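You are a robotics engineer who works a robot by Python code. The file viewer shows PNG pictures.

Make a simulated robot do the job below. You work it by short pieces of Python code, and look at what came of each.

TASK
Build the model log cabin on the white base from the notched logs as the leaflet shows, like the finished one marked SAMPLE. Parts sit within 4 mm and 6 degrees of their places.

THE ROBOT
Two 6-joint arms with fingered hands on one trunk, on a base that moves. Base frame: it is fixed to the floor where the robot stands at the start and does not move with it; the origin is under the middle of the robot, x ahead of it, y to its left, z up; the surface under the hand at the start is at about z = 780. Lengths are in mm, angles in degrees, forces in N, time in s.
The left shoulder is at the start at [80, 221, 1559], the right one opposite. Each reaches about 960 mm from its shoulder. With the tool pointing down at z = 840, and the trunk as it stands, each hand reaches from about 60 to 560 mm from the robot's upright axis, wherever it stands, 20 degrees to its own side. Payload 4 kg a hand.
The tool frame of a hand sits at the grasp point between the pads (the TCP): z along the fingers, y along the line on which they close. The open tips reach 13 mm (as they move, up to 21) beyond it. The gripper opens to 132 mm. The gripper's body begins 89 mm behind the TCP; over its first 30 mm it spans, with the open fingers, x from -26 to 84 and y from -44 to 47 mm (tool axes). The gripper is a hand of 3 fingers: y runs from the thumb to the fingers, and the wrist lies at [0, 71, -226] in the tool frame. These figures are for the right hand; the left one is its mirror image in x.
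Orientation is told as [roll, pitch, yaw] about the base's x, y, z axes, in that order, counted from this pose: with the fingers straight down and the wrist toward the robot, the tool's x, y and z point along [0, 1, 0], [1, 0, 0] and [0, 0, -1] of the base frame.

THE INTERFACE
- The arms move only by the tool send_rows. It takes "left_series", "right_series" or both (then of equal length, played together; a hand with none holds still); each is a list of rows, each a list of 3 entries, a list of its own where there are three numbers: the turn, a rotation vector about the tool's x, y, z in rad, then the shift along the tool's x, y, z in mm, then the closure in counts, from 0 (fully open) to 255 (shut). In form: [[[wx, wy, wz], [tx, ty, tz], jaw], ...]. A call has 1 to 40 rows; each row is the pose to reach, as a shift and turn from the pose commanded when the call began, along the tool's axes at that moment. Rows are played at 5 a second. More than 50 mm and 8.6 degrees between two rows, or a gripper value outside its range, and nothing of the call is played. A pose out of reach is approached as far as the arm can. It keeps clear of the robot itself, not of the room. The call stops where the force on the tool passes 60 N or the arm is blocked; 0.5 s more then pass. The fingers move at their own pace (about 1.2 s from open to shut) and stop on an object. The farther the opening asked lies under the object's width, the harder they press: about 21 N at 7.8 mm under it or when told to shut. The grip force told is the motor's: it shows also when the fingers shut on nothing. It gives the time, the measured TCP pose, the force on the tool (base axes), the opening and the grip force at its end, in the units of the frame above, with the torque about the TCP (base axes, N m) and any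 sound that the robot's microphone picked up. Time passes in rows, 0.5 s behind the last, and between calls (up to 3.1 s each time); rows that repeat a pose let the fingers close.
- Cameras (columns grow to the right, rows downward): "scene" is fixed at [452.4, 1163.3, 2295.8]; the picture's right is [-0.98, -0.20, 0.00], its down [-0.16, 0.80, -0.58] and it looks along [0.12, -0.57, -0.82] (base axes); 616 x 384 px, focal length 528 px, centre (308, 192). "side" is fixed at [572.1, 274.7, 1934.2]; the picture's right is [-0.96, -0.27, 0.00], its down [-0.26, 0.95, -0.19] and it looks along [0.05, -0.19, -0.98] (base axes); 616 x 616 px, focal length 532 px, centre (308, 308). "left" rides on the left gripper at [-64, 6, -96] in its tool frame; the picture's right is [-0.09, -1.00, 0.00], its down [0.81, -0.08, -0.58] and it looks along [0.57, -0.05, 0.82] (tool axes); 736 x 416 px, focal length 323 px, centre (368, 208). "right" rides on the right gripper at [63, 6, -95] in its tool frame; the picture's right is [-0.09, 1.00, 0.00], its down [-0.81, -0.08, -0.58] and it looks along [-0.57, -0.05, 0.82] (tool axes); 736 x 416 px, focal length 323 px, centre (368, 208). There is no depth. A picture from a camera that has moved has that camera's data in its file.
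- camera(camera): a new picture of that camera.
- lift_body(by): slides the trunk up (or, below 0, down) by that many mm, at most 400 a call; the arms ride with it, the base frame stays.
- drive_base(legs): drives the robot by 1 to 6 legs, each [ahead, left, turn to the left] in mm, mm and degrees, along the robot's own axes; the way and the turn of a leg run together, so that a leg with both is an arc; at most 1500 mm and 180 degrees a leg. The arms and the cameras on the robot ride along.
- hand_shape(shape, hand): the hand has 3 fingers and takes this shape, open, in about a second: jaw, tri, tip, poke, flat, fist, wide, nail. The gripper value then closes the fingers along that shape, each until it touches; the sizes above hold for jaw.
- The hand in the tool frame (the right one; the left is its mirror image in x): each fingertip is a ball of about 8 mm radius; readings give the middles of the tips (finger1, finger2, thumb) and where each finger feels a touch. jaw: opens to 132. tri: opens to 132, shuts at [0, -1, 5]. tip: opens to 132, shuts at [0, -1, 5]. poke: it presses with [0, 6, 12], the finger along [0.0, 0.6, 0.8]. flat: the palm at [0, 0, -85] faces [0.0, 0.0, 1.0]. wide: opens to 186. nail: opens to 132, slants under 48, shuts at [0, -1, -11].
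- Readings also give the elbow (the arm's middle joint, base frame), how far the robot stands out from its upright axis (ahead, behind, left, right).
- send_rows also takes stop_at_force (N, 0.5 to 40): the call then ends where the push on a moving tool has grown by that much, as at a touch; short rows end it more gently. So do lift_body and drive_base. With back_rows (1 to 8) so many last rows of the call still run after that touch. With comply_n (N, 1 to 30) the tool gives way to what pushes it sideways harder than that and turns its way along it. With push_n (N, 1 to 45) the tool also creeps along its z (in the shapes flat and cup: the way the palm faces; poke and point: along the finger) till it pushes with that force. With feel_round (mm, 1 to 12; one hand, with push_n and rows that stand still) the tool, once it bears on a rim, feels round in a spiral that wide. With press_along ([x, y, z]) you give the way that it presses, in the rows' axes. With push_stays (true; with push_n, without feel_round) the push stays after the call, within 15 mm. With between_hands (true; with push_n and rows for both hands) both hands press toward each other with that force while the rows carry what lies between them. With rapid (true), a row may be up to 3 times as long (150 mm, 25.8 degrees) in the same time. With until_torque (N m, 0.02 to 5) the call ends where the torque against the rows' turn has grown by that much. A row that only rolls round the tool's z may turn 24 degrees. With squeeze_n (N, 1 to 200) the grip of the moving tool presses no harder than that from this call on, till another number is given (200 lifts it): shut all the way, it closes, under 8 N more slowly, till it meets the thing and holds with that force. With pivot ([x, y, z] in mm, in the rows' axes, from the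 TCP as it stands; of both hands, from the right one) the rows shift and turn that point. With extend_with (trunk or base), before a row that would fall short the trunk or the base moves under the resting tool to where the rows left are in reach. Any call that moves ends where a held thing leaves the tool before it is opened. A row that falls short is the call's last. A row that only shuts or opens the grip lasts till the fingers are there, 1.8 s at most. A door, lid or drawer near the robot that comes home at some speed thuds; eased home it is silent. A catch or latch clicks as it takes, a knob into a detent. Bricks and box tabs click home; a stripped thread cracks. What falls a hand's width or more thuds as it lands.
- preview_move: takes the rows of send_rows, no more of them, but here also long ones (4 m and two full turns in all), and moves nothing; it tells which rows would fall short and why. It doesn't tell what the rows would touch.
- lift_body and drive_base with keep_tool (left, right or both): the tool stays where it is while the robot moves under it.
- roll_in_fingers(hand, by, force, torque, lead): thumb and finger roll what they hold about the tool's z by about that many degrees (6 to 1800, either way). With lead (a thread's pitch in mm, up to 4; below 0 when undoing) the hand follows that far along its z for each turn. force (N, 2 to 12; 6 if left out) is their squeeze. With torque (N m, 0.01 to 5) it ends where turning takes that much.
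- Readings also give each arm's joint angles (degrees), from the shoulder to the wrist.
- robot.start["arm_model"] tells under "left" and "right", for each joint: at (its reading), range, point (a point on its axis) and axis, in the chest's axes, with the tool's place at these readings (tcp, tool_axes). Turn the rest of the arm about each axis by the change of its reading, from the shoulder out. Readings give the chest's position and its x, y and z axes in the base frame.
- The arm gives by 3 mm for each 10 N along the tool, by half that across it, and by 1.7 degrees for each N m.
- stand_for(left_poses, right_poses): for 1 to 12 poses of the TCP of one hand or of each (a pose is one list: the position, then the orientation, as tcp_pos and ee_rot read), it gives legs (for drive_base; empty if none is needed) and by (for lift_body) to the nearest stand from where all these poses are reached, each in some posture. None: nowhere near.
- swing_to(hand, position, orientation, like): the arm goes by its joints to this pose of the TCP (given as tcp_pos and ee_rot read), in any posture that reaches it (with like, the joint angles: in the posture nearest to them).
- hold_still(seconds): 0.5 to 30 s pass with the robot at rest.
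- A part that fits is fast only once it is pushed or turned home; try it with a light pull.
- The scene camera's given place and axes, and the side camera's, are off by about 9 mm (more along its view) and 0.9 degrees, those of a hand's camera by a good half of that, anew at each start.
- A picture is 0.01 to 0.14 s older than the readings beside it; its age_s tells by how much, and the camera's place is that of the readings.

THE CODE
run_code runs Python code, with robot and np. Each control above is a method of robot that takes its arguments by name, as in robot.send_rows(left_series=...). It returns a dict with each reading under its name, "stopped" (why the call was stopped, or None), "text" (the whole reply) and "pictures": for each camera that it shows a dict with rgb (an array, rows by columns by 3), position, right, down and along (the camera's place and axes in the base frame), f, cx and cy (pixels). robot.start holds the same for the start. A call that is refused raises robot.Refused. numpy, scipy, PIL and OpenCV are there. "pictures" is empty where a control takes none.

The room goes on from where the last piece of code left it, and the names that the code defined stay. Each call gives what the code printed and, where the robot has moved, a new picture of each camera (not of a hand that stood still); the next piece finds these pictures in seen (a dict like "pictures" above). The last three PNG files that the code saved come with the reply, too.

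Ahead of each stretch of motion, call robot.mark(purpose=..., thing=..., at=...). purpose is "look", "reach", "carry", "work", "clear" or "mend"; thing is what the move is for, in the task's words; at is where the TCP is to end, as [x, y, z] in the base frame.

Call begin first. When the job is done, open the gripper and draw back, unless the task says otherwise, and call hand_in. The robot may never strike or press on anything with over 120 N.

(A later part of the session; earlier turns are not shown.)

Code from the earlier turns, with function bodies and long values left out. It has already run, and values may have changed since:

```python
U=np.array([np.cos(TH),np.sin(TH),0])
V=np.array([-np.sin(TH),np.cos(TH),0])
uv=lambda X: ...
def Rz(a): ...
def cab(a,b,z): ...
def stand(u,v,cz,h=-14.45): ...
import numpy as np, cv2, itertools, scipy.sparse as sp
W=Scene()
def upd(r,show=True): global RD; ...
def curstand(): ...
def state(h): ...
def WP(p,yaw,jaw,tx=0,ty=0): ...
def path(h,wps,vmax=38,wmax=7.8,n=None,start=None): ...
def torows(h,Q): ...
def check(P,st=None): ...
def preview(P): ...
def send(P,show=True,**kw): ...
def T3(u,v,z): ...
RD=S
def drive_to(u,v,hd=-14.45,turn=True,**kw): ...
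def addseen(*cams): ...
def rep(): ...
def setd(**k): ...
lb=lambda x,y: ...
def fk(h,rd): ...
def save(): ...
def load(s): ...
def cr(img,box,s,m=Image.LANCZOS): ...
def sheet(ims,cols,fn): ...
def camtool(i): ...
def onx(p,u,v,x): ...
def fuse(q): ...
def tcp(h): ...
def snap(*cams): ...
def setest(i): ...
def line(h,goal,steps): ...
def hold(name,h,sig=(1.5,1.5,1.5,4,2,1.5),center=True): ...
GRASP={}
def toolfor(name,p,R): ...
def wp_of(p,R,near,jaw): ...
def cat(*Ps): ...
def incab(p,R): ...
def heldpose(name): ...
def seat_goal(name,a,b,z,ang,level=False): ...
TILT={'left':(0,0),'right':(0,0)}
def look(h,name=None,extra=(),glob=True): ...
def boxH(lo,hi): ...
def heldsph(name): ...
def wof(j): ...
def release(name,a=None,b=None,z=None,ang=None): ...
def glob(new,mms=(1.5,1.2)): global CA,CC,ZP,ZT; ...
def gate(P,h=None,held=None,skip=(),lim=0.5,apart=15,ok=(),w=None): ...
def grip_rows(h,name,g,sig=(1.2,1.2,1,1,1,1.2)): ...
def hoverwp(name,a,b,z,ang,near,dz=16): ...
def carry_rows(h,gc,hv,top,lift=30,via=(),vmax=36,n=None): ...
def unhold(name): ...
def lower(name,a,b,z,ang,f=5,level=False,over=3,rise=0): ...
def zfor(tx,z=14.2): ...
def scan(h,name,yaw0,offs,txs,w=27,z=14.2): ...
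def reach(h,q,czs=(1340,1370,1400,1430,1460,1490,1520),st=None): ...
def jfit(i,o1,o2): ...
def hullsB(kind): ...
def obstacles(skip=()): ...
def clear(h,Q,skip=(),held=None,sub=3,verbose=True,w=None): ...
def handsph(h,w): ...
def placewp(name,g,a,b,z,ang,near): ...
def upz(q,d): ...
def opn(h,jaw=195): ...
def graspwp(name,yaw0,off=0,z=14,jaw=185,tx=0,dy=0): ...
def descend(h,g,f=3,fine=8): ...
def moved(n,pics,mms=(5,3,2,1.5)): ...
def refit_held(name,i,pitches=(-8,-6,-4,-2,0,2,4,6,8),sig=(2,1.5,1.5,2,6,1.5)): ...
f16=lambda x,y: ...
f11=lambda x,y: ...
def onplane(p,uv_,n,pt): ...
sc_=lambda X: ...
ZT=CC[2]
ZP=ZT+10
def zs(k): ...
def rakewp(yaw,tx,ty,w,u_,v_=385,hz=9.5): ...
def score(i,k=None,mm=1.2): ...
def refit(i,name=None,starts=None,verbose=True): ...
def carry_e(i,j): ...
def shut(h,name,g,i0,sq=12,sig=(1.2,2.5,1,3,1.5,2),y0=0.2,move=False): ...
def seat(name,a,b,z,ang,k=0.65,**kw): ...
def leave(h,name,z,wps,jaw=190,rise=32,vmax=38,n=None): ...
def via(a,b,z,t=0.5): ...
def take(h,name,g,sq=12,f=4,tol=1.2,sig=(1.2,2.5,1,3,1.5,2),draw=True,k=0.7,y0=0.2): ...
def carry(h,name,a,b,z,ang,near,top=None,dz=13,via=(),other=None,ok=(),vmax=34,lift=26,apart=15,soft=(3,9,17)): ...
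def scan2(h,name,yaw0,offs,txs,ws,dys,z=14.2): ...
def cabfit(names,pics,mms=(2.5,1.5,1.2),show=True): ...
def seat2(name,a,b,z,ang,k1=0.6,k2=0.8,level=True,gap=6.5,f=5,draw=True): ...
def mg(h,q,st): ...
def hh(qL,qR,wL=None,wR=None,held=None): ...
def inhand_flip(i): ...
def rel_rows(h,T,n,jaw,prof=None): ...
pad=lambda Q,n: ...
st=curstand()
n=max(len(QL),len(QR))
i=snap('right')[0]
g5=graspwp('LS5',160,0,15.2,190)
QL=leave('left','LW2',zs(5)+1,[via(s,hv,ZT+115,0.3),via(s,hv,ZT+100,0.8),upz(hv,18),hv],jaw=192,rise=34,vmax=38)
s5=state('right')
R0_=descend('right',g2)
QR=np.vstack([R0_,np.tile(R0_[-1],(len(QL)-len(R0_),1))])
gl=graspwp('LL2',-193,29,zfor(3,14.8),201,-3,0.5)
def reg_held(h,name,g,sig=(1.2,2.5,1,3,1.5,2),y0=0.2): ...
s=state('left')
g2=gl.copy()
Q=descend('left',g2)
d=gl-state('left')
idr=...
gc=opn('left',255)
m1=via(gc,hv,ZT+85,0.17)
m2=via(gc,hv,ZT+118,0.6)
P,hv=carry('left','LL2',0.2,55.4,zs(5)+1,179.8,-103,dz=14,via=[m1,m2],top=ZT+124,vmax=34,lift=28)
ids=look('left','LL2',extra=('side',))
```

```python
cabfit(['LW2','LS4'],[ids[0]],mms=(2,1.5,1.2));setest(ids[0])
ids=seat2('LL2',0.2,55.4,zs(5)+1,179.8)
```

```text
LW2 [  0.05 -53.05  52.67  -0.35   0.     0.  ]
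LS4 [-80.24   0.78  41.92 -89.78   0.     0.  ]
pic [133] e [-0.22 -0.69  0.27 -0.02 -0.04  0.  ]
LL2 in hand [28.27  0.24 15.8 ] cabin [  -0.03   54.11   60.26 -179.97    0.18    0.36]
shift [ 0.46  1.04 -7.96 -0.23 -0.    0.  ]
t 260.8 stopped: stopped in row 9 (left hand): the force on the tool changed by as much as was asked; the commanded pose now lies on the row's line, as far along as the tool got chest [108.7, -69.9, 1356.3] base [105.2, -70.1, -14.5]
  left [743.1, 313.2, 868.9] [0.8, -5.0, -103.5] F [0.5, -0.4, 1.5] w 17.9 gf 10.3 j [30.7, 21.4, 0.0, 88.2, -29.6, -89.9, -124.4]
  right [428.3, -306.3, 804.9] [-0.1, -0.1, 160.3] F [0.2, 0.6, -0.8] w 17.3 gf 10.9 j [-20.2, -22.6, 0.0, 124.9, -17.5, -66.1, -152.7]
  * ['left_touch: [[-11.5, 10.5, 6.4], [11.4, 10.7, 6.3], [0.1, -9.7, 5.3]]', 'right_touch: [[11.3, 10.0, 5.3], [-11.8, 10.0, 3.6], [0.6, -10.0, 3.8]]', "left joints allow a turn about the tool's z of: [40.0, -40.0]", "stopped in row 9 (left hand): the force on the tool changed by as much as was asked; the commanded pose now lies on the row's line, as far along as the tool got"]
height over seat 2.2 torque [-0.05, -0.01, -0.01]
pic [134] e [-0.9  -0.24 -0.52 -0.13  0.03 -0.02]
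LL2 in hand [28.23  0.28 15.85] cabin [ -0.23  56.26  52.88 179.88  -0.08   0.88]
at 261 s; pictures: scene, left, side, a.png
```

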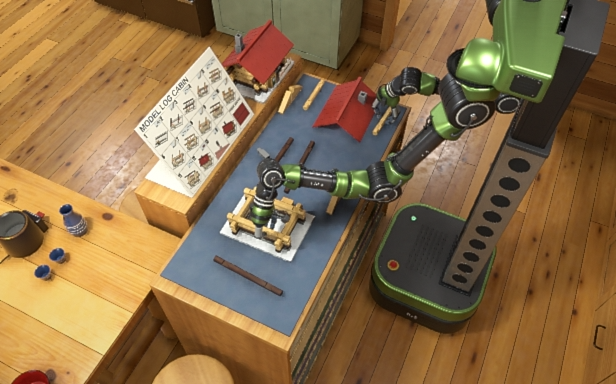

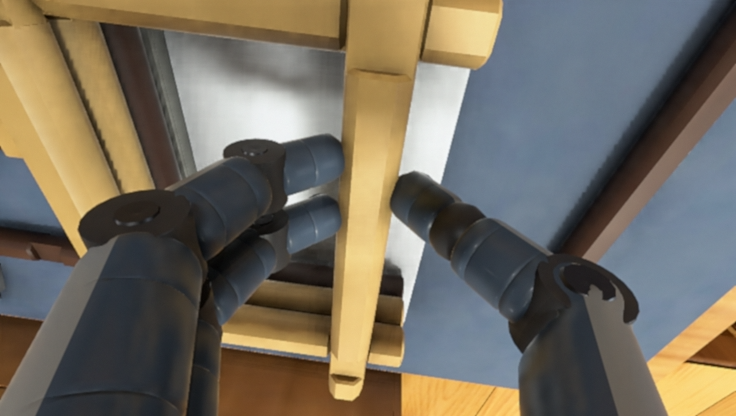

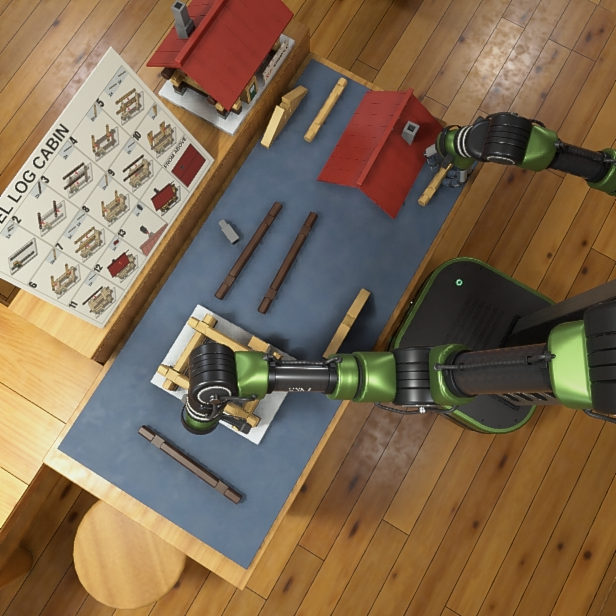

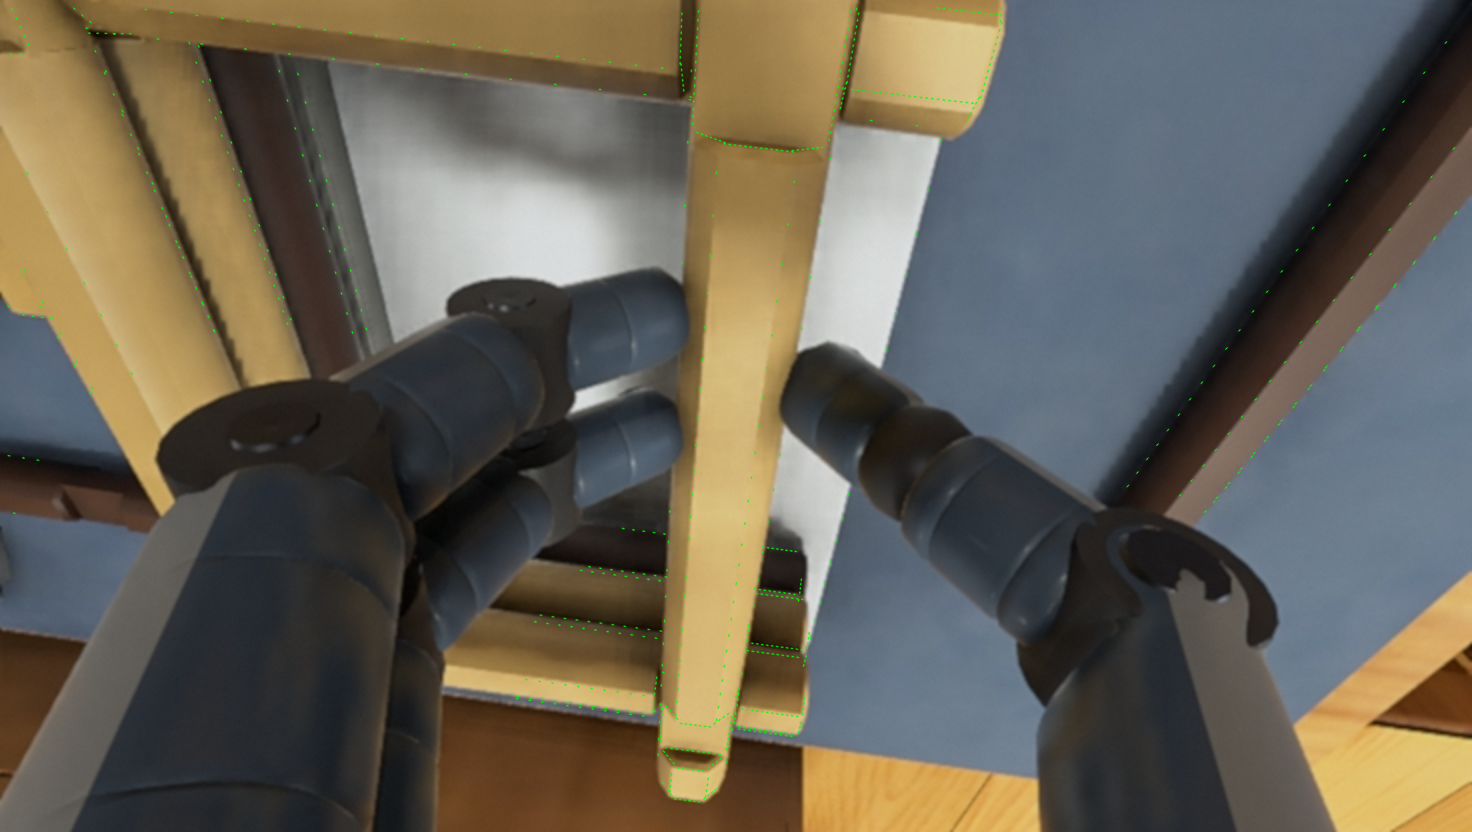

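```python
g6=graspwp('LS6',-193,10,15.0,190);reach('left',g6,(1340,1356,1370));scan2('left','LS6',-193,[10],[0],[34],[0],z=15)
hv=upz(g6,28);s=opn('left',190)
QL=leave('left','LL2',zs(5)+1.2,[via(s,hv,ZT+128,0.25),via(s,hv,ZT+112,0.8),upz(hv,22),hv],jaw=192,rise=34,vmax=42)
P={'left':QL};gate(P,ok=('LL2',));print([round(mg('left',q,st)[0]) for q in QL])
robot.mark(purpose='reach',thing='light short log (step 8)',at=[float(x) for x in g6[:3]])
r=send(P);ids=look('left',extra=('side',));moved('LS6',ids[:1],mms=(2,1.2));setest(ids[0]);W.draw(ids[0],None,2,'a.png')
g6=graspwp('LS6',-193,10,15.0,190);print((g6-state('left')).round(1))
```

```text
1340:5(0.98,-51,132) 1356:1(0.99,-47,129) 1370:-3(1.00,-40,123)
LS6 off 10 tx 0 w 34 dy 0 [('table', 2.1), ('G2', 10.0), ('ROOF', 20.8)]
rows 21 arms apart 65 {'left': (np.float64(7.3), 20, 13, [-35.0, 47.0, 37.0, 28.0, -54.0, 134.0])}
clear [('LL2', 5.2, 0.0), ('LL1', 13.9, 0.0), ('LS6', 19.7, 20.0), ('G2', 22.3, 20.0), ('LS4', 23.8, 0.0), ('DM2', 29.7, 0.0), ('table', 30.1, 20.0)]
[25, 22, 19, 18, 18, 18, 18, 18, 19, 20, 21, 23, 25, 27, 30, 33, 34, 34, 27, 13, 9]
t 267.1 stopped: None chest [108.5, -71.5, 1356.2] base [105.2, -70.1, -14.5]
  left [722.6, -376.4, 826.3] [-0.5, -0.2, 166.1] F [-0.4, 0.0, 0.3] w 34.5 gf 0.1 j [-34.9, 46.4, 0.0, 38.0, -28.0, -53.7, -133.9]
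  right [427.3, -306.9, 804.3] [-0.2, -0.1, 160.3] F [-0.4, 0.4, -0.2] w 16.9 gf 10.3 j [-20.2, -22.7, 0.0, 125.0, -17.5, -66.0, -152.7]
  * ['right_touch: [[10.6, 10.2, 4.6], [-12.3, 10.6, 4.7], [0.0, -10.3, 3.5]]', "left joints allow a turn about the tool's z of: [20.0, -20.0]"]
pic [135, 136] e [-0.35  0.64 -0.19 -0.03  0.    0.04]
LS6 moved [0.1 0.2 0. ] -0.1
[  1.2  -1.2 -21.6   0.1   0.1   0.4   0. ]
at 267 s; pictures: scene, left, side, a.png
```

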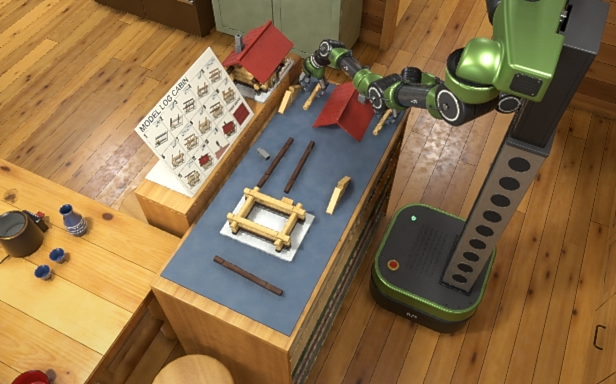

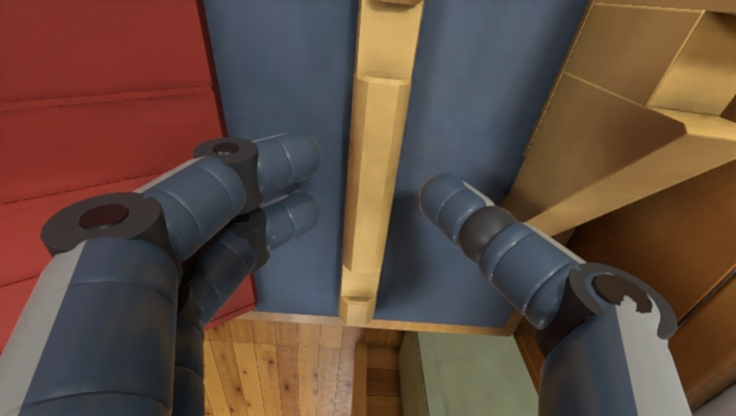

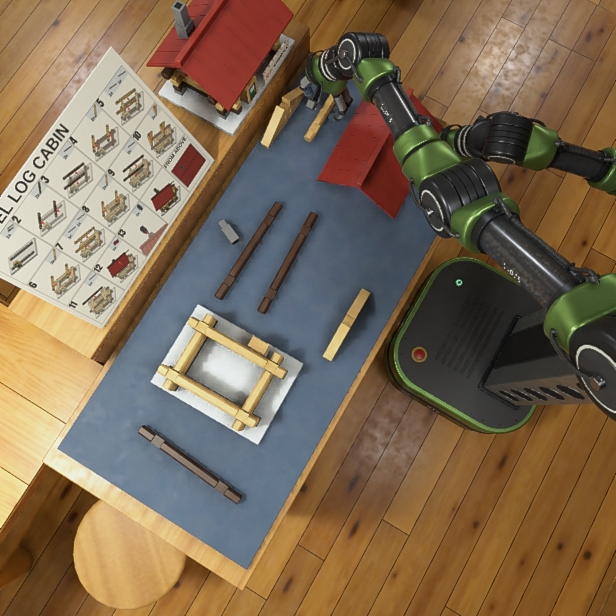

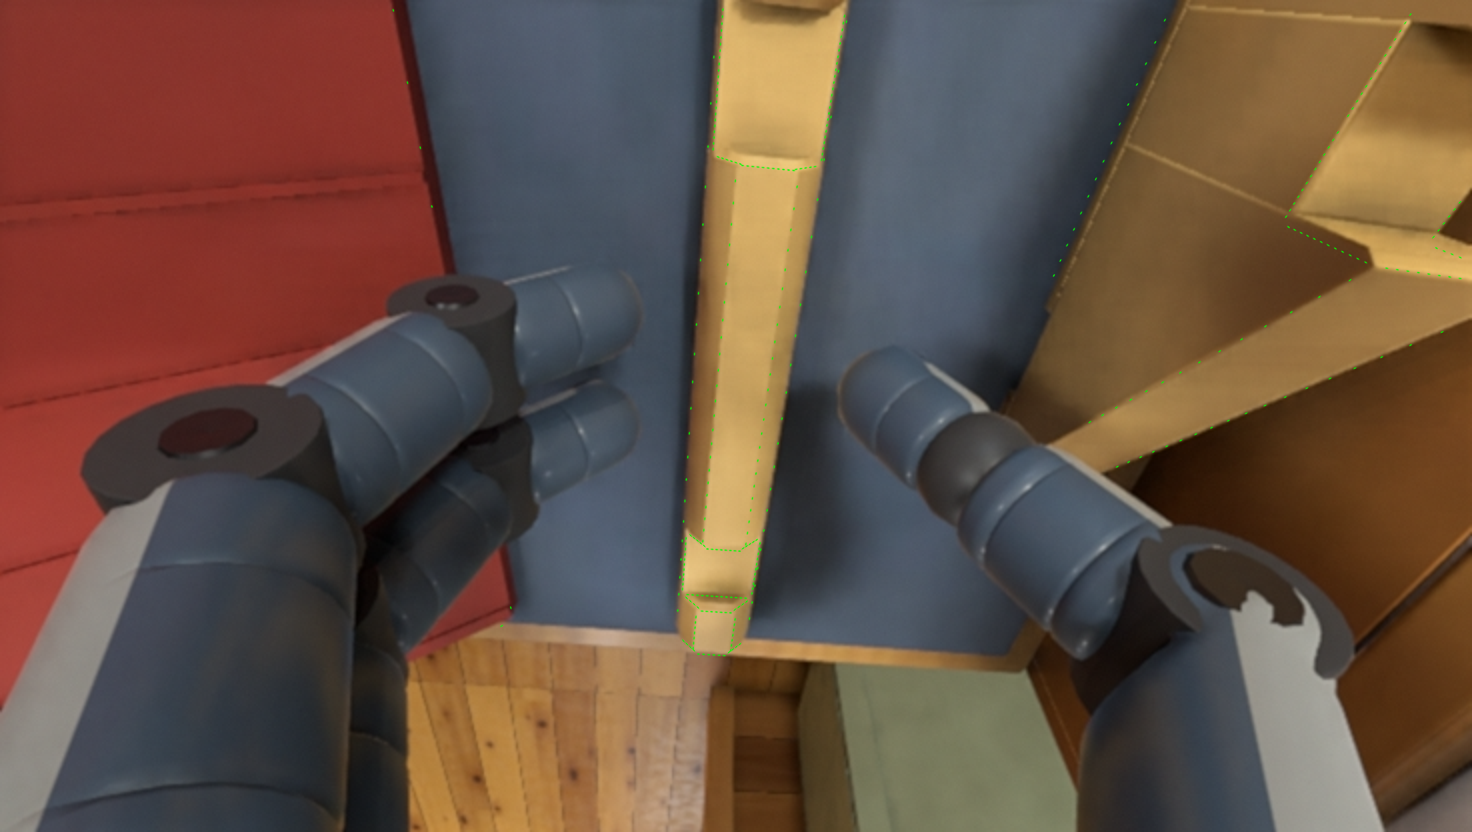

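```python
g6=graspwp('LS6',-193,12,15.0,190);Q=descend('left',g6)
pv=robot.preview_move(left_series=torows('left',Q));print(pv['text'][:300])
if 'every row is in reach' in pv['text']:
    ids=take('left','LS6',g6,sq=10)
```

```text
every row is in reach
left fingertips at the last pose, as now bent (base frame): [[702.0, -359.0, 800.0], [697.0, -382.0, 800.0], [749.0, -382.0, 801.0]]
clear [('table', 2.2, 6.0), ('LS6', 6.0, 6.0), ('G2', 9.1, 6.0), ('ROOF', 20.7, 6.0)]
shift [  1.2   0.5 -21.6   0.1   0.1   0.4]
t 268.9 stopped: None chest [108.6, -71.6, 1356.2] base [105.2, -70.1, -14.5]
  left [723.0, -376.5, 804.3] [0.0, 0.1, 166.1] F [-0.2, 0.7, -0.5] w 34.5 gf 0.1 j [-34.7, 48.4, 0.0, 30.5, -30.0, -48.4, -130.5]
  right [427.4, -307.0, 804.3] [-0.2, -0.1, 160.3] F [0.7, -0.5, -0.1] w 16.3 gf 9.7 j [-20.2, -22.7, 0.0, 125.0, -17.5, -66.0, -152.7]
  * ['right_touch: [[10.1, 9.6, 4.9], [-11.6, 9.5, 5.9], [-0.7, -9.5, 5.5]]', "left joints allow a turn about the tool's z of: [20.0, -10.0]"]
pic [137] e [ 0.36 -0.15 -0.61  0.    0.07  0.05]
left to go [ 0.9  2.4  0.4  0.1 -0.   0. ]
t 270.4 stopped: None chest [108.6, -71.6, 1356.2] base [105.2, -70.1, -14.5]
  left [724.4, -375.0, 805.1] [0.0, 0.1, 166.1] F [0.6, 0.2, 0.3] w 15.4 gf 9.6 j [-34.5, 47.7, 0.0, 31.7, -29.6, -48.8, -131.1]
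  right [427.4, -307.0, 804.3] [-0.2, -0.1, 160.3] F [0.0, -0.1, -1.5] w 16.3 gf 10.2 j [-20.2, -22.7, 0.0, 125.0, -17.5, -66.0, -152.7]
  * ['left_touch: [[-11.6, 11.4, 5.0], [11.2, 10.2, 5.9], [-0.2, -9.9, 4.3]]', 'right_touch: [[11.0, 10.1, 4.9], [-12.2, 9.9, 4.4], [0.1, -10.6, 5.3]]', "left joints allow a turn about the tool's z of: [20.0, -10.0]"]
LS6 in hand [13.15  0.01  5.99] cabin [ 112.06 -627.72  -11.28   90.5     0.45   -0.67] score 95
at 270 s; pictures: scene, left, side, a.png
```

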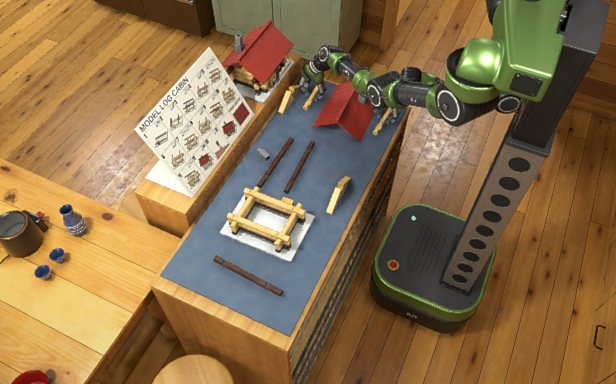

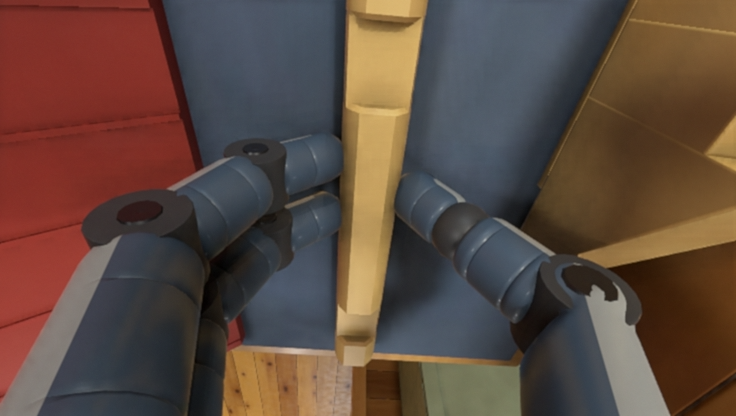

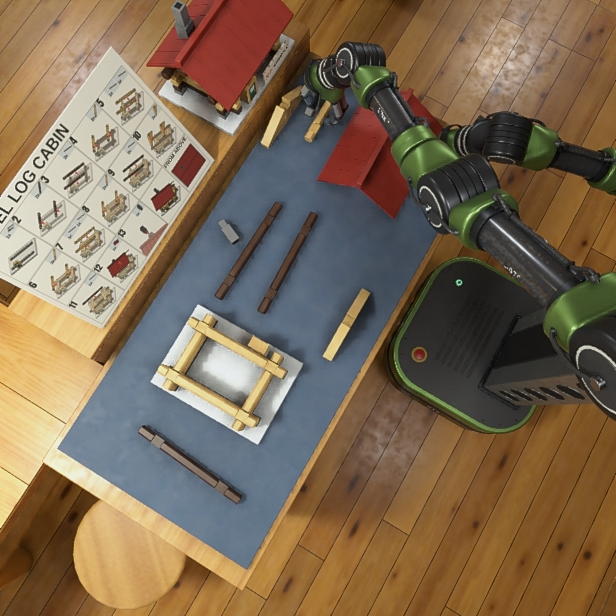

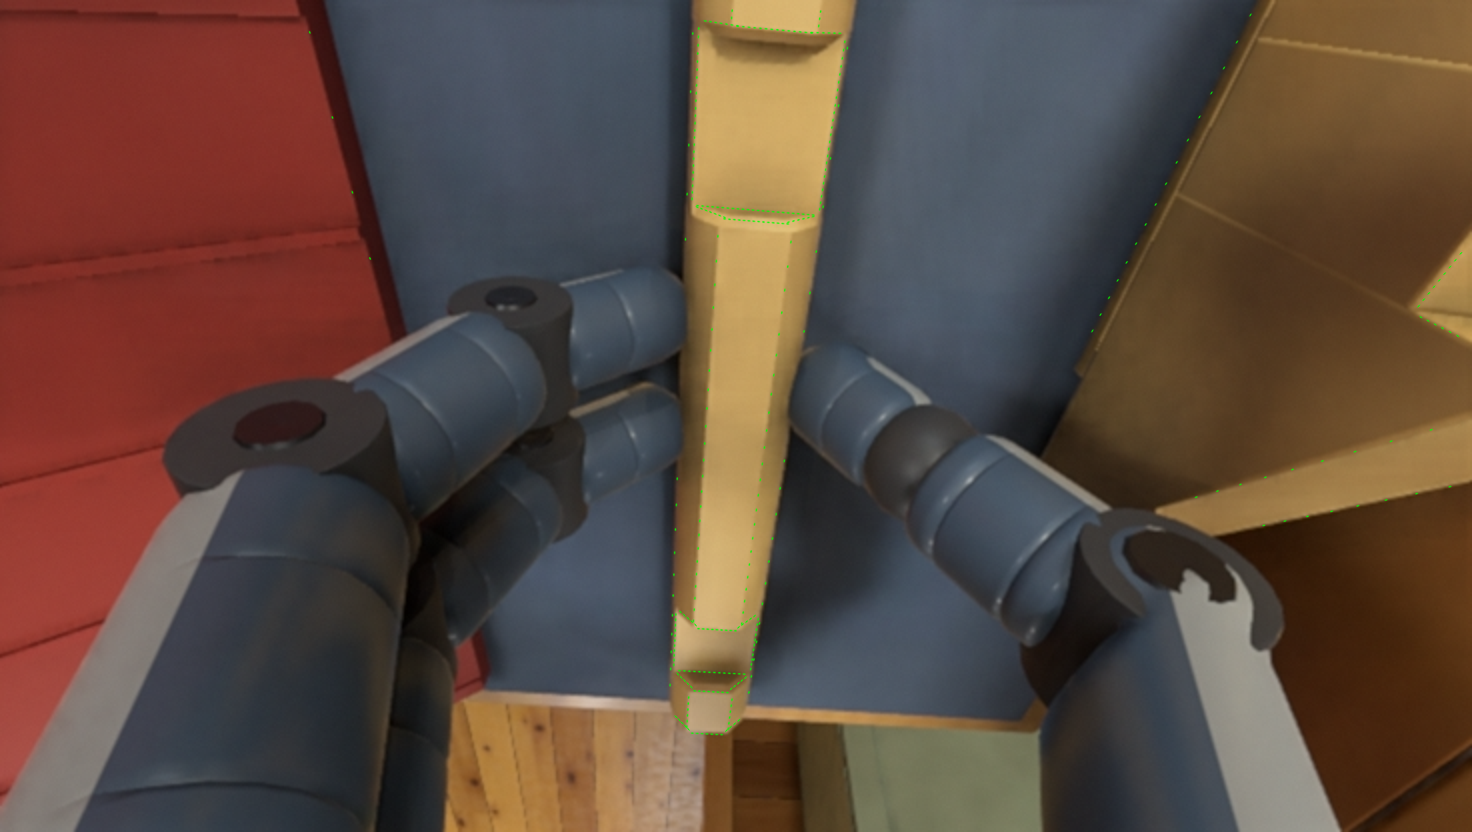

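```python
czs=(1380,1420,1460,1500,1540)
for v_ in (300,340,380):
    st_=stand(118,v_,1400);print('v',v_)
    for nm,h,q in [('L 8n ','left',WP(cab(-80,13,ZP+zs(6)+15),-193.4,255)),('L 8f ','left',WP(cab(80,13,ZP+zs(6)+15),-193.4,255)),
        ('R 8n ','right',WP(cab(-80,0,ZP+zs(6)+15),166.6,255)),('R 8f ','right',WP(cab(80,0,ZP+zs(6)+15),166.6,255)),
        ('L DL1','left',graspwp('DL1',-105,0,15,190)),('L 9B+','left',WP(cab(0,55,ZP+zs(7)+40),-103.4,255)),
        ('R DL3','right',graspwp('DL3',167,30,15,190)),('R DL2','right',graspwp('DL2',167,30,15,190)),('R 9F+','right',WP(cab(30,-55,ZP+zs(7)+40),76.6,255)),
        ('L DL3','left',graspwp('DL3',-193,20,15,190)),('L 9F+','left',WP(cab(-20,-55,ZP+zs(7)+40),-103.4,255)),
        ('L G1 ','left',graspwp('G1',-193,0,41,175)),('R G1 ','right',graspwp('G1',167,0,41,175)),('L 10f','left',WP(cab(80,0,ZP+zs(8)+60),-193.4,255)),('R 10f','right',WP(cab(80,0,ZP+zs(8)+60),166.6,255))]:
        print(' ',nm,end=' ');reach(h,q,czs,st_)
```

```text
v 300
  L 8n  1380:6(0.60,-75,166) 1420:8(0.63,-68,164) 1460:9(0.67,-61,163) 1500:11(0.72,-55,161) 1540:12(0.76,-48,160)
  L 8f  1380:2(0.78,-69,170) 1420:3(0.81,-62,169) 1460:4(0.84,-56,168) 1500:6(0.87,-49,166) 1540:7(0.91,-42,165)
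  R 8n  1380:35(0.76,-80,-136) 1420:39(0.79,-75,-133) 1460:42(0.82,-69,-130) 1500:46(0.86,-63,-126) 1540:41(0.89,-57,-121)
  R 8f  1380:31(0.91,-65,-141) 1420:24(0.94,-58,-138) 1460:13(0.96,-51,-133) 1500:1(0.99,-41,-125) 1540:-12(1.02,-33,-115)
  L DL1 1380:23(0.77,-92,102) 1420:28(0.81,-87,98) 1460:34(0.85,-81,94) 1500:39(0.89,-76,89) 1540:27(0.93,-70,83)
  L 9B+ 1380:-2(0.75,-117,96) 1420:3(0.78,-112,91) 1460:8(0.81,-107,87) 1500:13(0.84,-102,82) 1540:18(0.87,-97,78)
  R DL3 1380:5(0.76,-61,-167) 1420:6(0.80,-54,-166) 1460:7(0.84,-47,-165) 1500:9(0.88,-40,-163) 1540:12(0.92,-32,-160)
  R DL2 1380:11(0.87,-56,-161) 1420:13(0.90,-49,-159) 1460:16(0.93,-41,-156) 1500:11(0.97,-32,-151) 1540:-5(1.01,-17,-132)
  R 9F+ 1380:-4(0.93,-119,-67) 1420:2(0.95,-113,-63) 1460:9(0.97,-106,-58) 1500:-1(1.00,-95,-51) 1540:-13(1.03,-90,-47)
  L DL3 1380:41(0.89,-64,131) 1420:31(0.92,-58,126) 1460:17(0.95,-51,121) 1500:3(0.99,-41,111) 1540:-12(1.02,-33,97)
  L 9F+ 1380:-9(0.77,-124,85) 1420:-4(0.80,-119,80) 1460:1(0.83,-114,76) 1500:6(0.86,-109,71) 1540:12(0.89,-103,67)
  L G1  1380:35(0.70,-80,129) 1420:41(0.73,-74,126) 1460:47(0.77,-68,122) 1500:52(0.81,-63,118) 1540:55(0.86,-57,113)
  R G1  1380:23(0.58,-70,-149) 1420:25(0.63,-63,-147) 1460:28(0.67,-57,-144) 1500:31(0.72,-51,-141) 1540:35(0.77,-45,-137)
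  L 10f 1380:3(0.74,-78,169) 1420:3(0.76,-72,169) 1460:4(0.79,-66,168) 1500:5(0.82,-60,167) 1540:7(0.85,-53,165)
  R 10f 1380:27(0.88,-74,-145) 1420:29(0.90,-68,-143) 1460:30(0.92,-62,-140) 1500:20(0.95,-56,-136) 1540:9(0.97,-48,-131)
v 340
  L 8n  1380:12(0.61,-76,160) 1420:14(0.65,-69,158) 1460:16(0.69,-63,156) 1500:18(0.73,-56,154) 1540:21(0.77,-50,151)
  L 8f  1380:7(0.79,-69,165) 1420:8(0.81,-63,164) 1460:10(0.85,-56,162) 1500:12(0.88,-49,160) 1540:14(0.91,-42,158)
  R 8n  1380:32(0.73,-80,-140) 1420:35(0.76,-74,-137) 1460:38(0.79,-68,-134) 1500:42(0.83,-63,-130) 1540:46(0.86,-56,-126)
  R 8f  1380:27(0.88,-66,-145) 1420:29(0.91,-60,-143) 1460:24(0.94,-53,-139) 1500:12(0.97,-46,-134) 1540:-1(1.00,-33,-121)
  L DL1 1380:20(0.77,-95,98) 1420:25(0.81,-90,94) 1460:30(0.85,-85,90) 1500:36(0.89,-79,85) 1540:27(0.93,-73,79)
  L 9B+ 1380:-4(0.76,-119,92) 1420:1(0.79,-114,87) 1460:5(0.82,-110,83) 1500:10(0.85,-105,78) 1540:16(0.88,-99,74)
  R DL3 1380:-1(0.75,-60,-173) 1420:-1(0.79,-54,-173) 1460:0(0.83,-47,-172) 1500:1(0.87,-40,-171) 1540:3(0.91,-32,-169)
  R DL2 1380:6(0.86,-56,-166) 1420:7(0.89,-49,-165) 1460:9(0.92,-41,-163) 1500:12(0.96,-32,-160) 1540:-1(1.00,-17,-147)
  R 9F+ 1380:-5(0.90,-120,-72) 1420:0(0.92,-115,-68) 1460:6(0.94,-109,-63) 1500:10(0.97,-102,-58) 1540:-2(1.00,-88,-49)
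  L DL3 1380:31(0.92,-63,126) 1420:18(0.95,-56,121) 1460:6(0.98,-48,113) 1500:-8(1.02,-38,99) 1540:-23(1.05,-36,96)
  L 9F+ 1380:-10(0.80,-125,80) 1420:-6(0.82,-121,76) 1460:-1(0.85,-116,71) 1500:5(0.88,-110,67) 1540:11(0.91,-104,62)
  L G1  1380:34(0.73,-81,126) 1420:40(0.77,-75,122) 1460:45(0.80,-70,118) 1500:51(0.84,-64,114) 1540:44(0.89,-58,109)
  R G1  1380:15(0.57,-67,-157) 1420:17(0.61,-60,-155) 1460:19(0.66,-54,-153) 1500:22(0.71,-48,-150) 1540:25(0.75,-42,-147)
  L 10f 1380:7(0.75,-78,165) 1420:8(0.77,-73,164) 1460:9(0.80,-66,163) 1500:11(0.83,-60,161) 1540:12(0.86,-54,160)
  R 10f 1380:23(0.85,-75,-149) 1420:25(0.87,-70,-147) 1460:28(0.89,-64,-144) 1500:31(0.92,-58,-141) 1540:19(0.95,-51,-137)
v 380
  L 8n  1380:18(0.63,-77,154) 1420:20(0.66,-71,152) 1460:22(0.70,-64,150) 1500:25(0.74,-58,147) 1540:28(0.78,-52,144)
  L 8f  1380:12(0.80,-69,160) 1420:13(0.83,-63,159) 1460:15(0.86,-56,157) 1500:18(0.89,-49,154) 1540:21(0.93,-42,151)
  R 8n  1380:28(0.70,-79,-144) 1420:31(0.73,-74,-141) 1460:34(0.76,-68,-138) 1500:37(0.80,-62,-135) 1540:41(0.84,-56,-131)
  R 8f  1380:22(0.86,-67,-150) 1420:25(0.88,-61,-147) 1460:28(0.91,-55,-144) 1500:21(0.94,-47,-140) 1540:8(0.98,-39,-134)
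  L DL1 1380:16(0.78,-99,94) 1420:22(0.81,-93,90) 1460:27(0.85,-88,86) 1500:33(0.89,-82,81) 1540:26(0.93,-76,75)
  L 9B+ 1380:-6(0.78,-121,88) 1420:-1(0.80,-116,83) 1460:3(0.83,-112,79) 1500:9(0.86,-106,74) 1540:14(0.90,-101,70)
  R DL3 1380:-7(0.75,-60,-179) 1420:-7(0.79,-54,-179) 1460:-7(0.82,-47,-179) 1500:-7(0.86,-40,-179) 1540:-7(0.91,-32,-179)
  R DL2 1380:0(0.85,-56,-172) 1420:1(0.88,-49,-171) 1460:2(0.92,-41,-170) 1500:4(0.95,-32,-168) 1540:1(0.99,-19,-162)
  R 9F+ 1380:-5(0.87,-120,-77) 1420:0(0.89,-115,-73) 1460:5(0.92,-110,-68) 1500:12(0.95,-103,-64) 1540:8(0.98,-96,-58)
  L DL3 1380:17(0.95,-61,120) 1420:6(0.98,-53,113) 1460:-7(1.01,-42,101) 1500:-20(1.05,-40,98) 1540:-34(1.08,-39,95)
  L 9F+ 1380:-11(0.82,-126,76) 1420:-6(0.85,-121,71) 1460:-1(0.87,-116,67) 1500:4(0.90,-111,62) 1540:11(0.94,-104,58)
  L G1  1380:34(0.77,-81,123) 1420:39(0.80,-76,119) 1460:45(0.84,-70,115) 1500:47(0.88,-64,110) 1540:31(0.92,-58,104)
  R G1  1380:6(0.56,-65,-166) 1420:7(0.60,-58,-165) 1460:9(0.65,-51,-163) 1500:11(0.70,-45,-161) 1540:13(0.75,-39,-159)
  L 10f 1380:11(0.77,-78,161) 1420:12(0.79,-72,160) 1460:14(0.81,-66,158) 1500:16(0.84,-60,156) 1540:18(0.88,-54,154)
  R 10f 1380:19(0.82,-76,-153) 1420:21(0.84,-71,-151) 1460:23(0.87,-65,-149) 1500:26(0.89,-59,-146) 1540:29(0.92,-52,-143)
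at 270 s; pictures: none, as the robot has not moved
```

```python
hvL=hoverwp('LS6',-80.1,0.6,zs(6)+1,90,-193,dz=14);print(hvL.round(1))
robot.mark(purpose='carry',thing='two light short logs (step 8)',at=[float(x) for x in upz(hvL,-14)[:3]])
r=upd(robot.lift_body(by=124))
st=curstand();cur=uv(np.array([st[0],st[1],st[3]]));DV=335-cur[1]
assert not r['stopped']
preL=hvL.copy();preL[:3]-=DV*V;preL[2]=hvL[2]+24
preR=WP(T3(640,135-DV,ZT+135),164,255)
n=10;P={'left':path('left',[via(state('left'),preL,ZT+135,0.55),preL],n=n),'right':path('right',[preR],n=n)}
check(P);cl=clear('left',P['left'],held='LS6');cr_=clear('right',P['right'],held='LS5')
print([round(hh(a,b,18,18)) for a,b in zip(P['left'],P['right'])])
```

```text
[ 682.9  281.2  891.  -194.4   -0.6   -0.4  255. ]
t 272.0 stopped: the held thing left the tool; the commanded pose is now the measured one chest [109.0, -73.0, 1422.5] base [105.2, -70.1, -14.5]
  left [725.6, -372.6, 877.7] [0.0, 0.1, 166.1] F [0.3, 0.0, 0.9] w 5.9 gf 10.3 j [-34.4, 46.9, 0.0, 34.3, -28.9, -50.3, -132.3]
  right [427.1, -306.9, 877.2] [-0.2, -0.1, 160.3] F [0.6, 0.4, 0.3] w 16.3 gf 10.5 j [-20.1, -22.6, 0.0, 125.9, -17.3, -67.0, -153.1]
  * ['right_touch: [[9.8, 9.8, 5.2], [-11.7, 10.3, 4.4], [0.8, -10.2, 5.3]]', 'stopped: the held thing left the tool; the commanded pose is now the measured one']
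Traceback (most recent call last):
  File "code139", line 5, in <module>
    assert not r['stopped']
           ^^^^^^^^^^^^^^^^
AssertionError
at 272 s; pictures: scene, right, left, side
```

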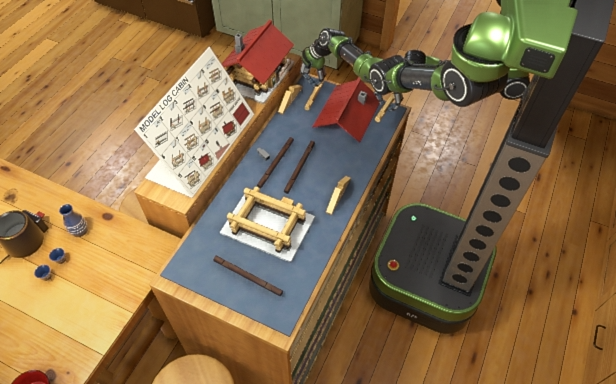

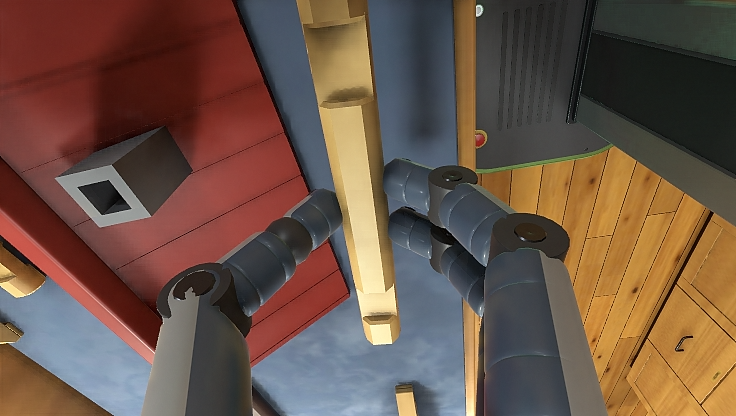

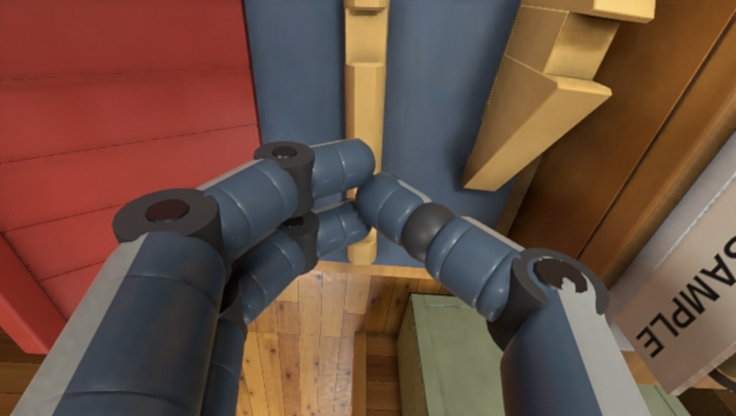

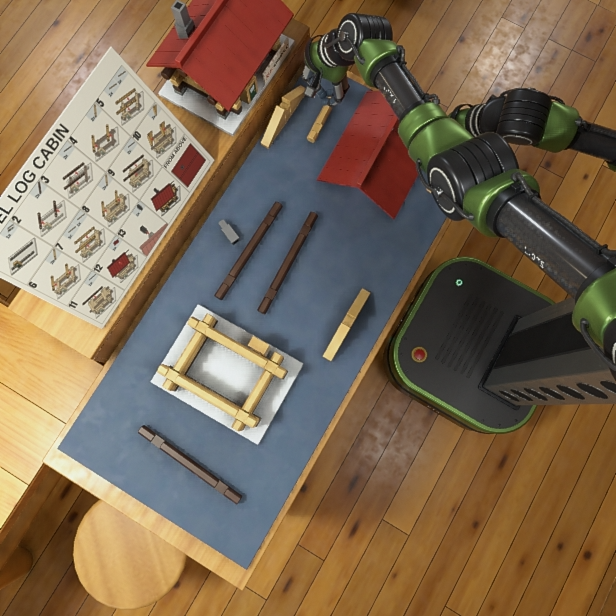

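```python
unhold('LS6');k0=W.world['LS6'];ids=snap('left','side');I=W.inst[k0];best=None
for du,dv,da in [(0,0,0),(3,0,0),(-3,0,0),(0,4,0),(0,-4,0),(0,0,2),(0,0,-2)]:
    W.add('LS6','S',I['p']+du*U+dv*V,Rz(da)@I['R']);k2=W.world['LS6']
    for i in ids:W.pics[i]['world']['LS6']=k2;W.pics[i]['e'][:]=0
    W.fit(ids[:1],mms=(4,2.5,1.5),cams=False,dims=False,free=[k2]);sc=score(ids[0],k2);print(du,dv,da,round(sc),uv(W.get('LS6')[0]),round(W.get('LS6')[1],1))
    if best is None or sc>best[0]:best=(sc,k2)
print('was',uv(I['p']),W.inst[k0]['R'][0,:2])
W.world['LS6']=best[1];W.pics[ids[0]]['world']['LS6']=best[1];W.fit(ids[:1],mms=(2,1.2),cams=False,dims=False,free=[best[1]]);setest(ids[0]);W.draw(ids[0],None,2,'a.png')
print(RD['left_fingertips'],RD.get('left_touch'));print(r['text'][-400:])
```

```text
0 0 0 36 [ 793.7 -195.   789.1] 80.0
3 0 0 14 [ 797.2 -195.1  789.1] 77.5
-3 0 0 36 [ 793.7 -195.1  789.1] 80.1
0 4 0 38 [ 793.7 -194.8  789.1] 80.1
0 -4 0 41 [ 793.8 -196.8  789.1] 80.0
0 0 2 36 [ 793.7 -195.1  789.1] 80.1
0 0 -2 6 [ 792.3 -194.8  789.1] 72.0
was [ 794.7 -194.5  793. ] [ 0.23790645 -0.97128807]
[[-12.5, 6.9, 2.9], [12.2, 5.8, 3.2], [0.1, -4.0, 0.0]] None
, -17.3, -67.0, -153.1]
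right_elbow: [20.8, -314.8, 1060.7]
trunk travel left (down, up): [-676.0, 164.0]
robot x, y, heading: [105.2, -70.1, -14.5]
stands out: [730.0, 290.0, 319.0, 325.0]
chest position: [109.0, -73.0, 1422.5]
chest axes: [[0.9676, -0.2525, -0.0024], [0.2525, 0.9676, 0.0012], [0.002, -0.0017, 1.0]]
stopped: the held thing left the tool; the commanded pose is now the measured one
at 272 s; pictures: a.png
```

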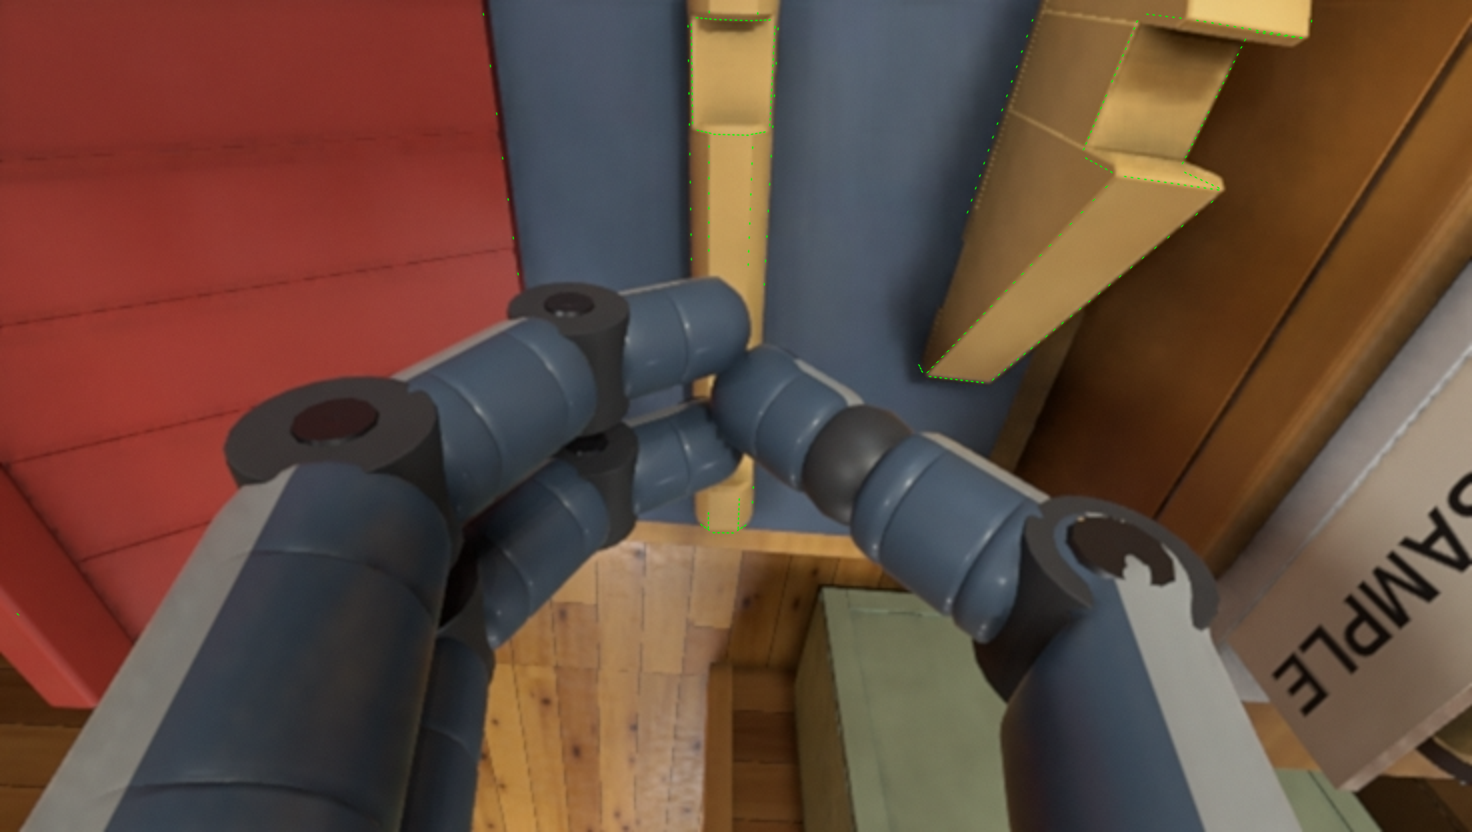

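```python
g6=graspwp('LS6',-193,12,14.8,192)
robot.mark(purpose='mend',thing='light short log that slipped out of the fingers',at=[float(x) for x in g6[:3]])
r=upd(robot.lift_body(by=-72,keep_tool='both'))
s=state('left');hv=upz(g6,24);a1=s+(hv-s)*0.35;a1[6]=192;a2=s+(hv-s)*0.75;a2[6]=192
P={'left':np.array([a1,a2,hv])};gate(P);reach('left',g6,(curstand()[3],))
r=send(P,show=False);ids=look('left');moved('LS6',ids,mms=(2.5,1.5,1.2));g6=graspwp('LS6',-193,12,14.8,192)
ids=take('left','LS6',g6,sq=8);print(RD['left_fingertips'])
```

```text
t 273.7 stopped: None chest [108.3, -73.1, 1352.1] base [105.2, -70.1, -14.5]
  left [724.7, -371.8, 877.9] [0.0, 0.1, 166.1] F [-0.7, -0.5, -0.2] w 0.0 gf 10.1 j [-34.5, 44.0, 0.0, 51.8, -24.5, -63.3, -140.1]
  right [428.7, -307.2, 879.7] [-0.2, 0.0, 160.3] F [-0.4, -0.3, -0.7] w 16.3 gf 10.4 j [-20.1, -19.7, 0.0, 136.2, -16.1, -79.6, -157.0]
  * ['right_touch: [[10.2, 10.2, 5.4], [-12.3, 10.0, 5.2], [0.6, -10.1, 4.9]]']
rows 3 arms apart 39 {'left': (np.float64(7.6), 2, 6, [-35.0, 47.0, 37.0, 30.0, -56.0, 130.0])}
clear [('LS6', 16.3, 2.0), ('G2', 21.8, 2.0), ('table', 25.9, 2.0), ('ROOF', 36.6, 2.0)]
1352.1:2(0.99,-50,125)
pic [141] e [ 0.11  0.55 -0.09 -0.01 -0.01 -0.02]
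LS6 moved [0.1 0.3 0. ] 0.1
clear [('table', 1.9, 8.0), ('LS6', 5.8, 8.0), ('G2', 9.4, 8.0), ('ROOF', 19.7, 8.0)]
shift [  0.5   1.3 -24.4   0.2   0.1  -0.2]
t 277.0 stopped: None chest [108.2, -73.1, 1352.2] base [105.2, -70.1, -14.5]
  left [721.1, -376.3, 805.4] [0.0, 0.3, 170.5] F [-0.8, -0.1, 0.4] w 31.7 gf 0.0 j [-35.3, 49.0, 0.0, 29.6, -32.9, -50.6, -124.7]
  right [428.1, -306.7, 878.3] [-0.2, -0.1, 160.3] F [0.0, -0.1, -0.6] w 16.3 gf 10.2 j [-20.1, -19.7, 0.0, 136.1, -16.1, -79.5, -157.0]
  * ['right_touch: [[11.3, 9.6, 4.7], [-12.3, 9.9, 4.6], [0.1, -9.4, 5.1]]', "left joints allow a turn about the tool's z of: [30.0, -10.0]"]
pic [142] e [ 0.36 -0.53 -1.35  0.    0.04  0.02]
left to go [-0.1  0.5  0.6 -0.4 -0.3  0. ]
t 278.4 stopped: None chest [108.2, -73.1, 1352.2] base [105.2, -70.1, -14.5]
  left [722.1, -377.5, 805.0] [0.0, 0.3, 170.5] F [0.1, 0.8, -0.7] w 16.1 gf 7.9 j [-35.2, 49.4, 0.0, 28.8, -33.1, -50.3, -124.5]
  right [428.1, -306.7, 878.4] [-0.2, -0.1, 160.3] F [0.3, 0.5, 0.0] w 16.8 gf 10.3 j [-20.1, -19.7, 0.0, 136.1, -16.1, -79.5, -157.0]
  * ['left_mean force: [-0.18, -0.06, -0.03]', 'left_touch: [[-12.3, 10.9, 4.7], [11.2, 10.0, 5.1], [0.3, -8.8, 4.0]]', 'right_mean force: [0.0, 0.1, -0.23]', 'right_touch: [[10.4, 10.3, 5.6], [-12.2, 10.7, 4.8], [-0.8, -9.6, 4.6]]', "left joints allow a turn about the tool's z of: [30.0, -10.0]"]
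LS6 in hand [11.52  0.27  5.41] cabin [ 112.16 -630.    -11.39   94.51    0.81   -1.82] score 76
[[-11.7, 17.4, 4.8], [11.7, 16.3, 4.8], [-0.1, -16.3, 4.4]]
at 278 s; pictures: scene, left, side, a.png
```

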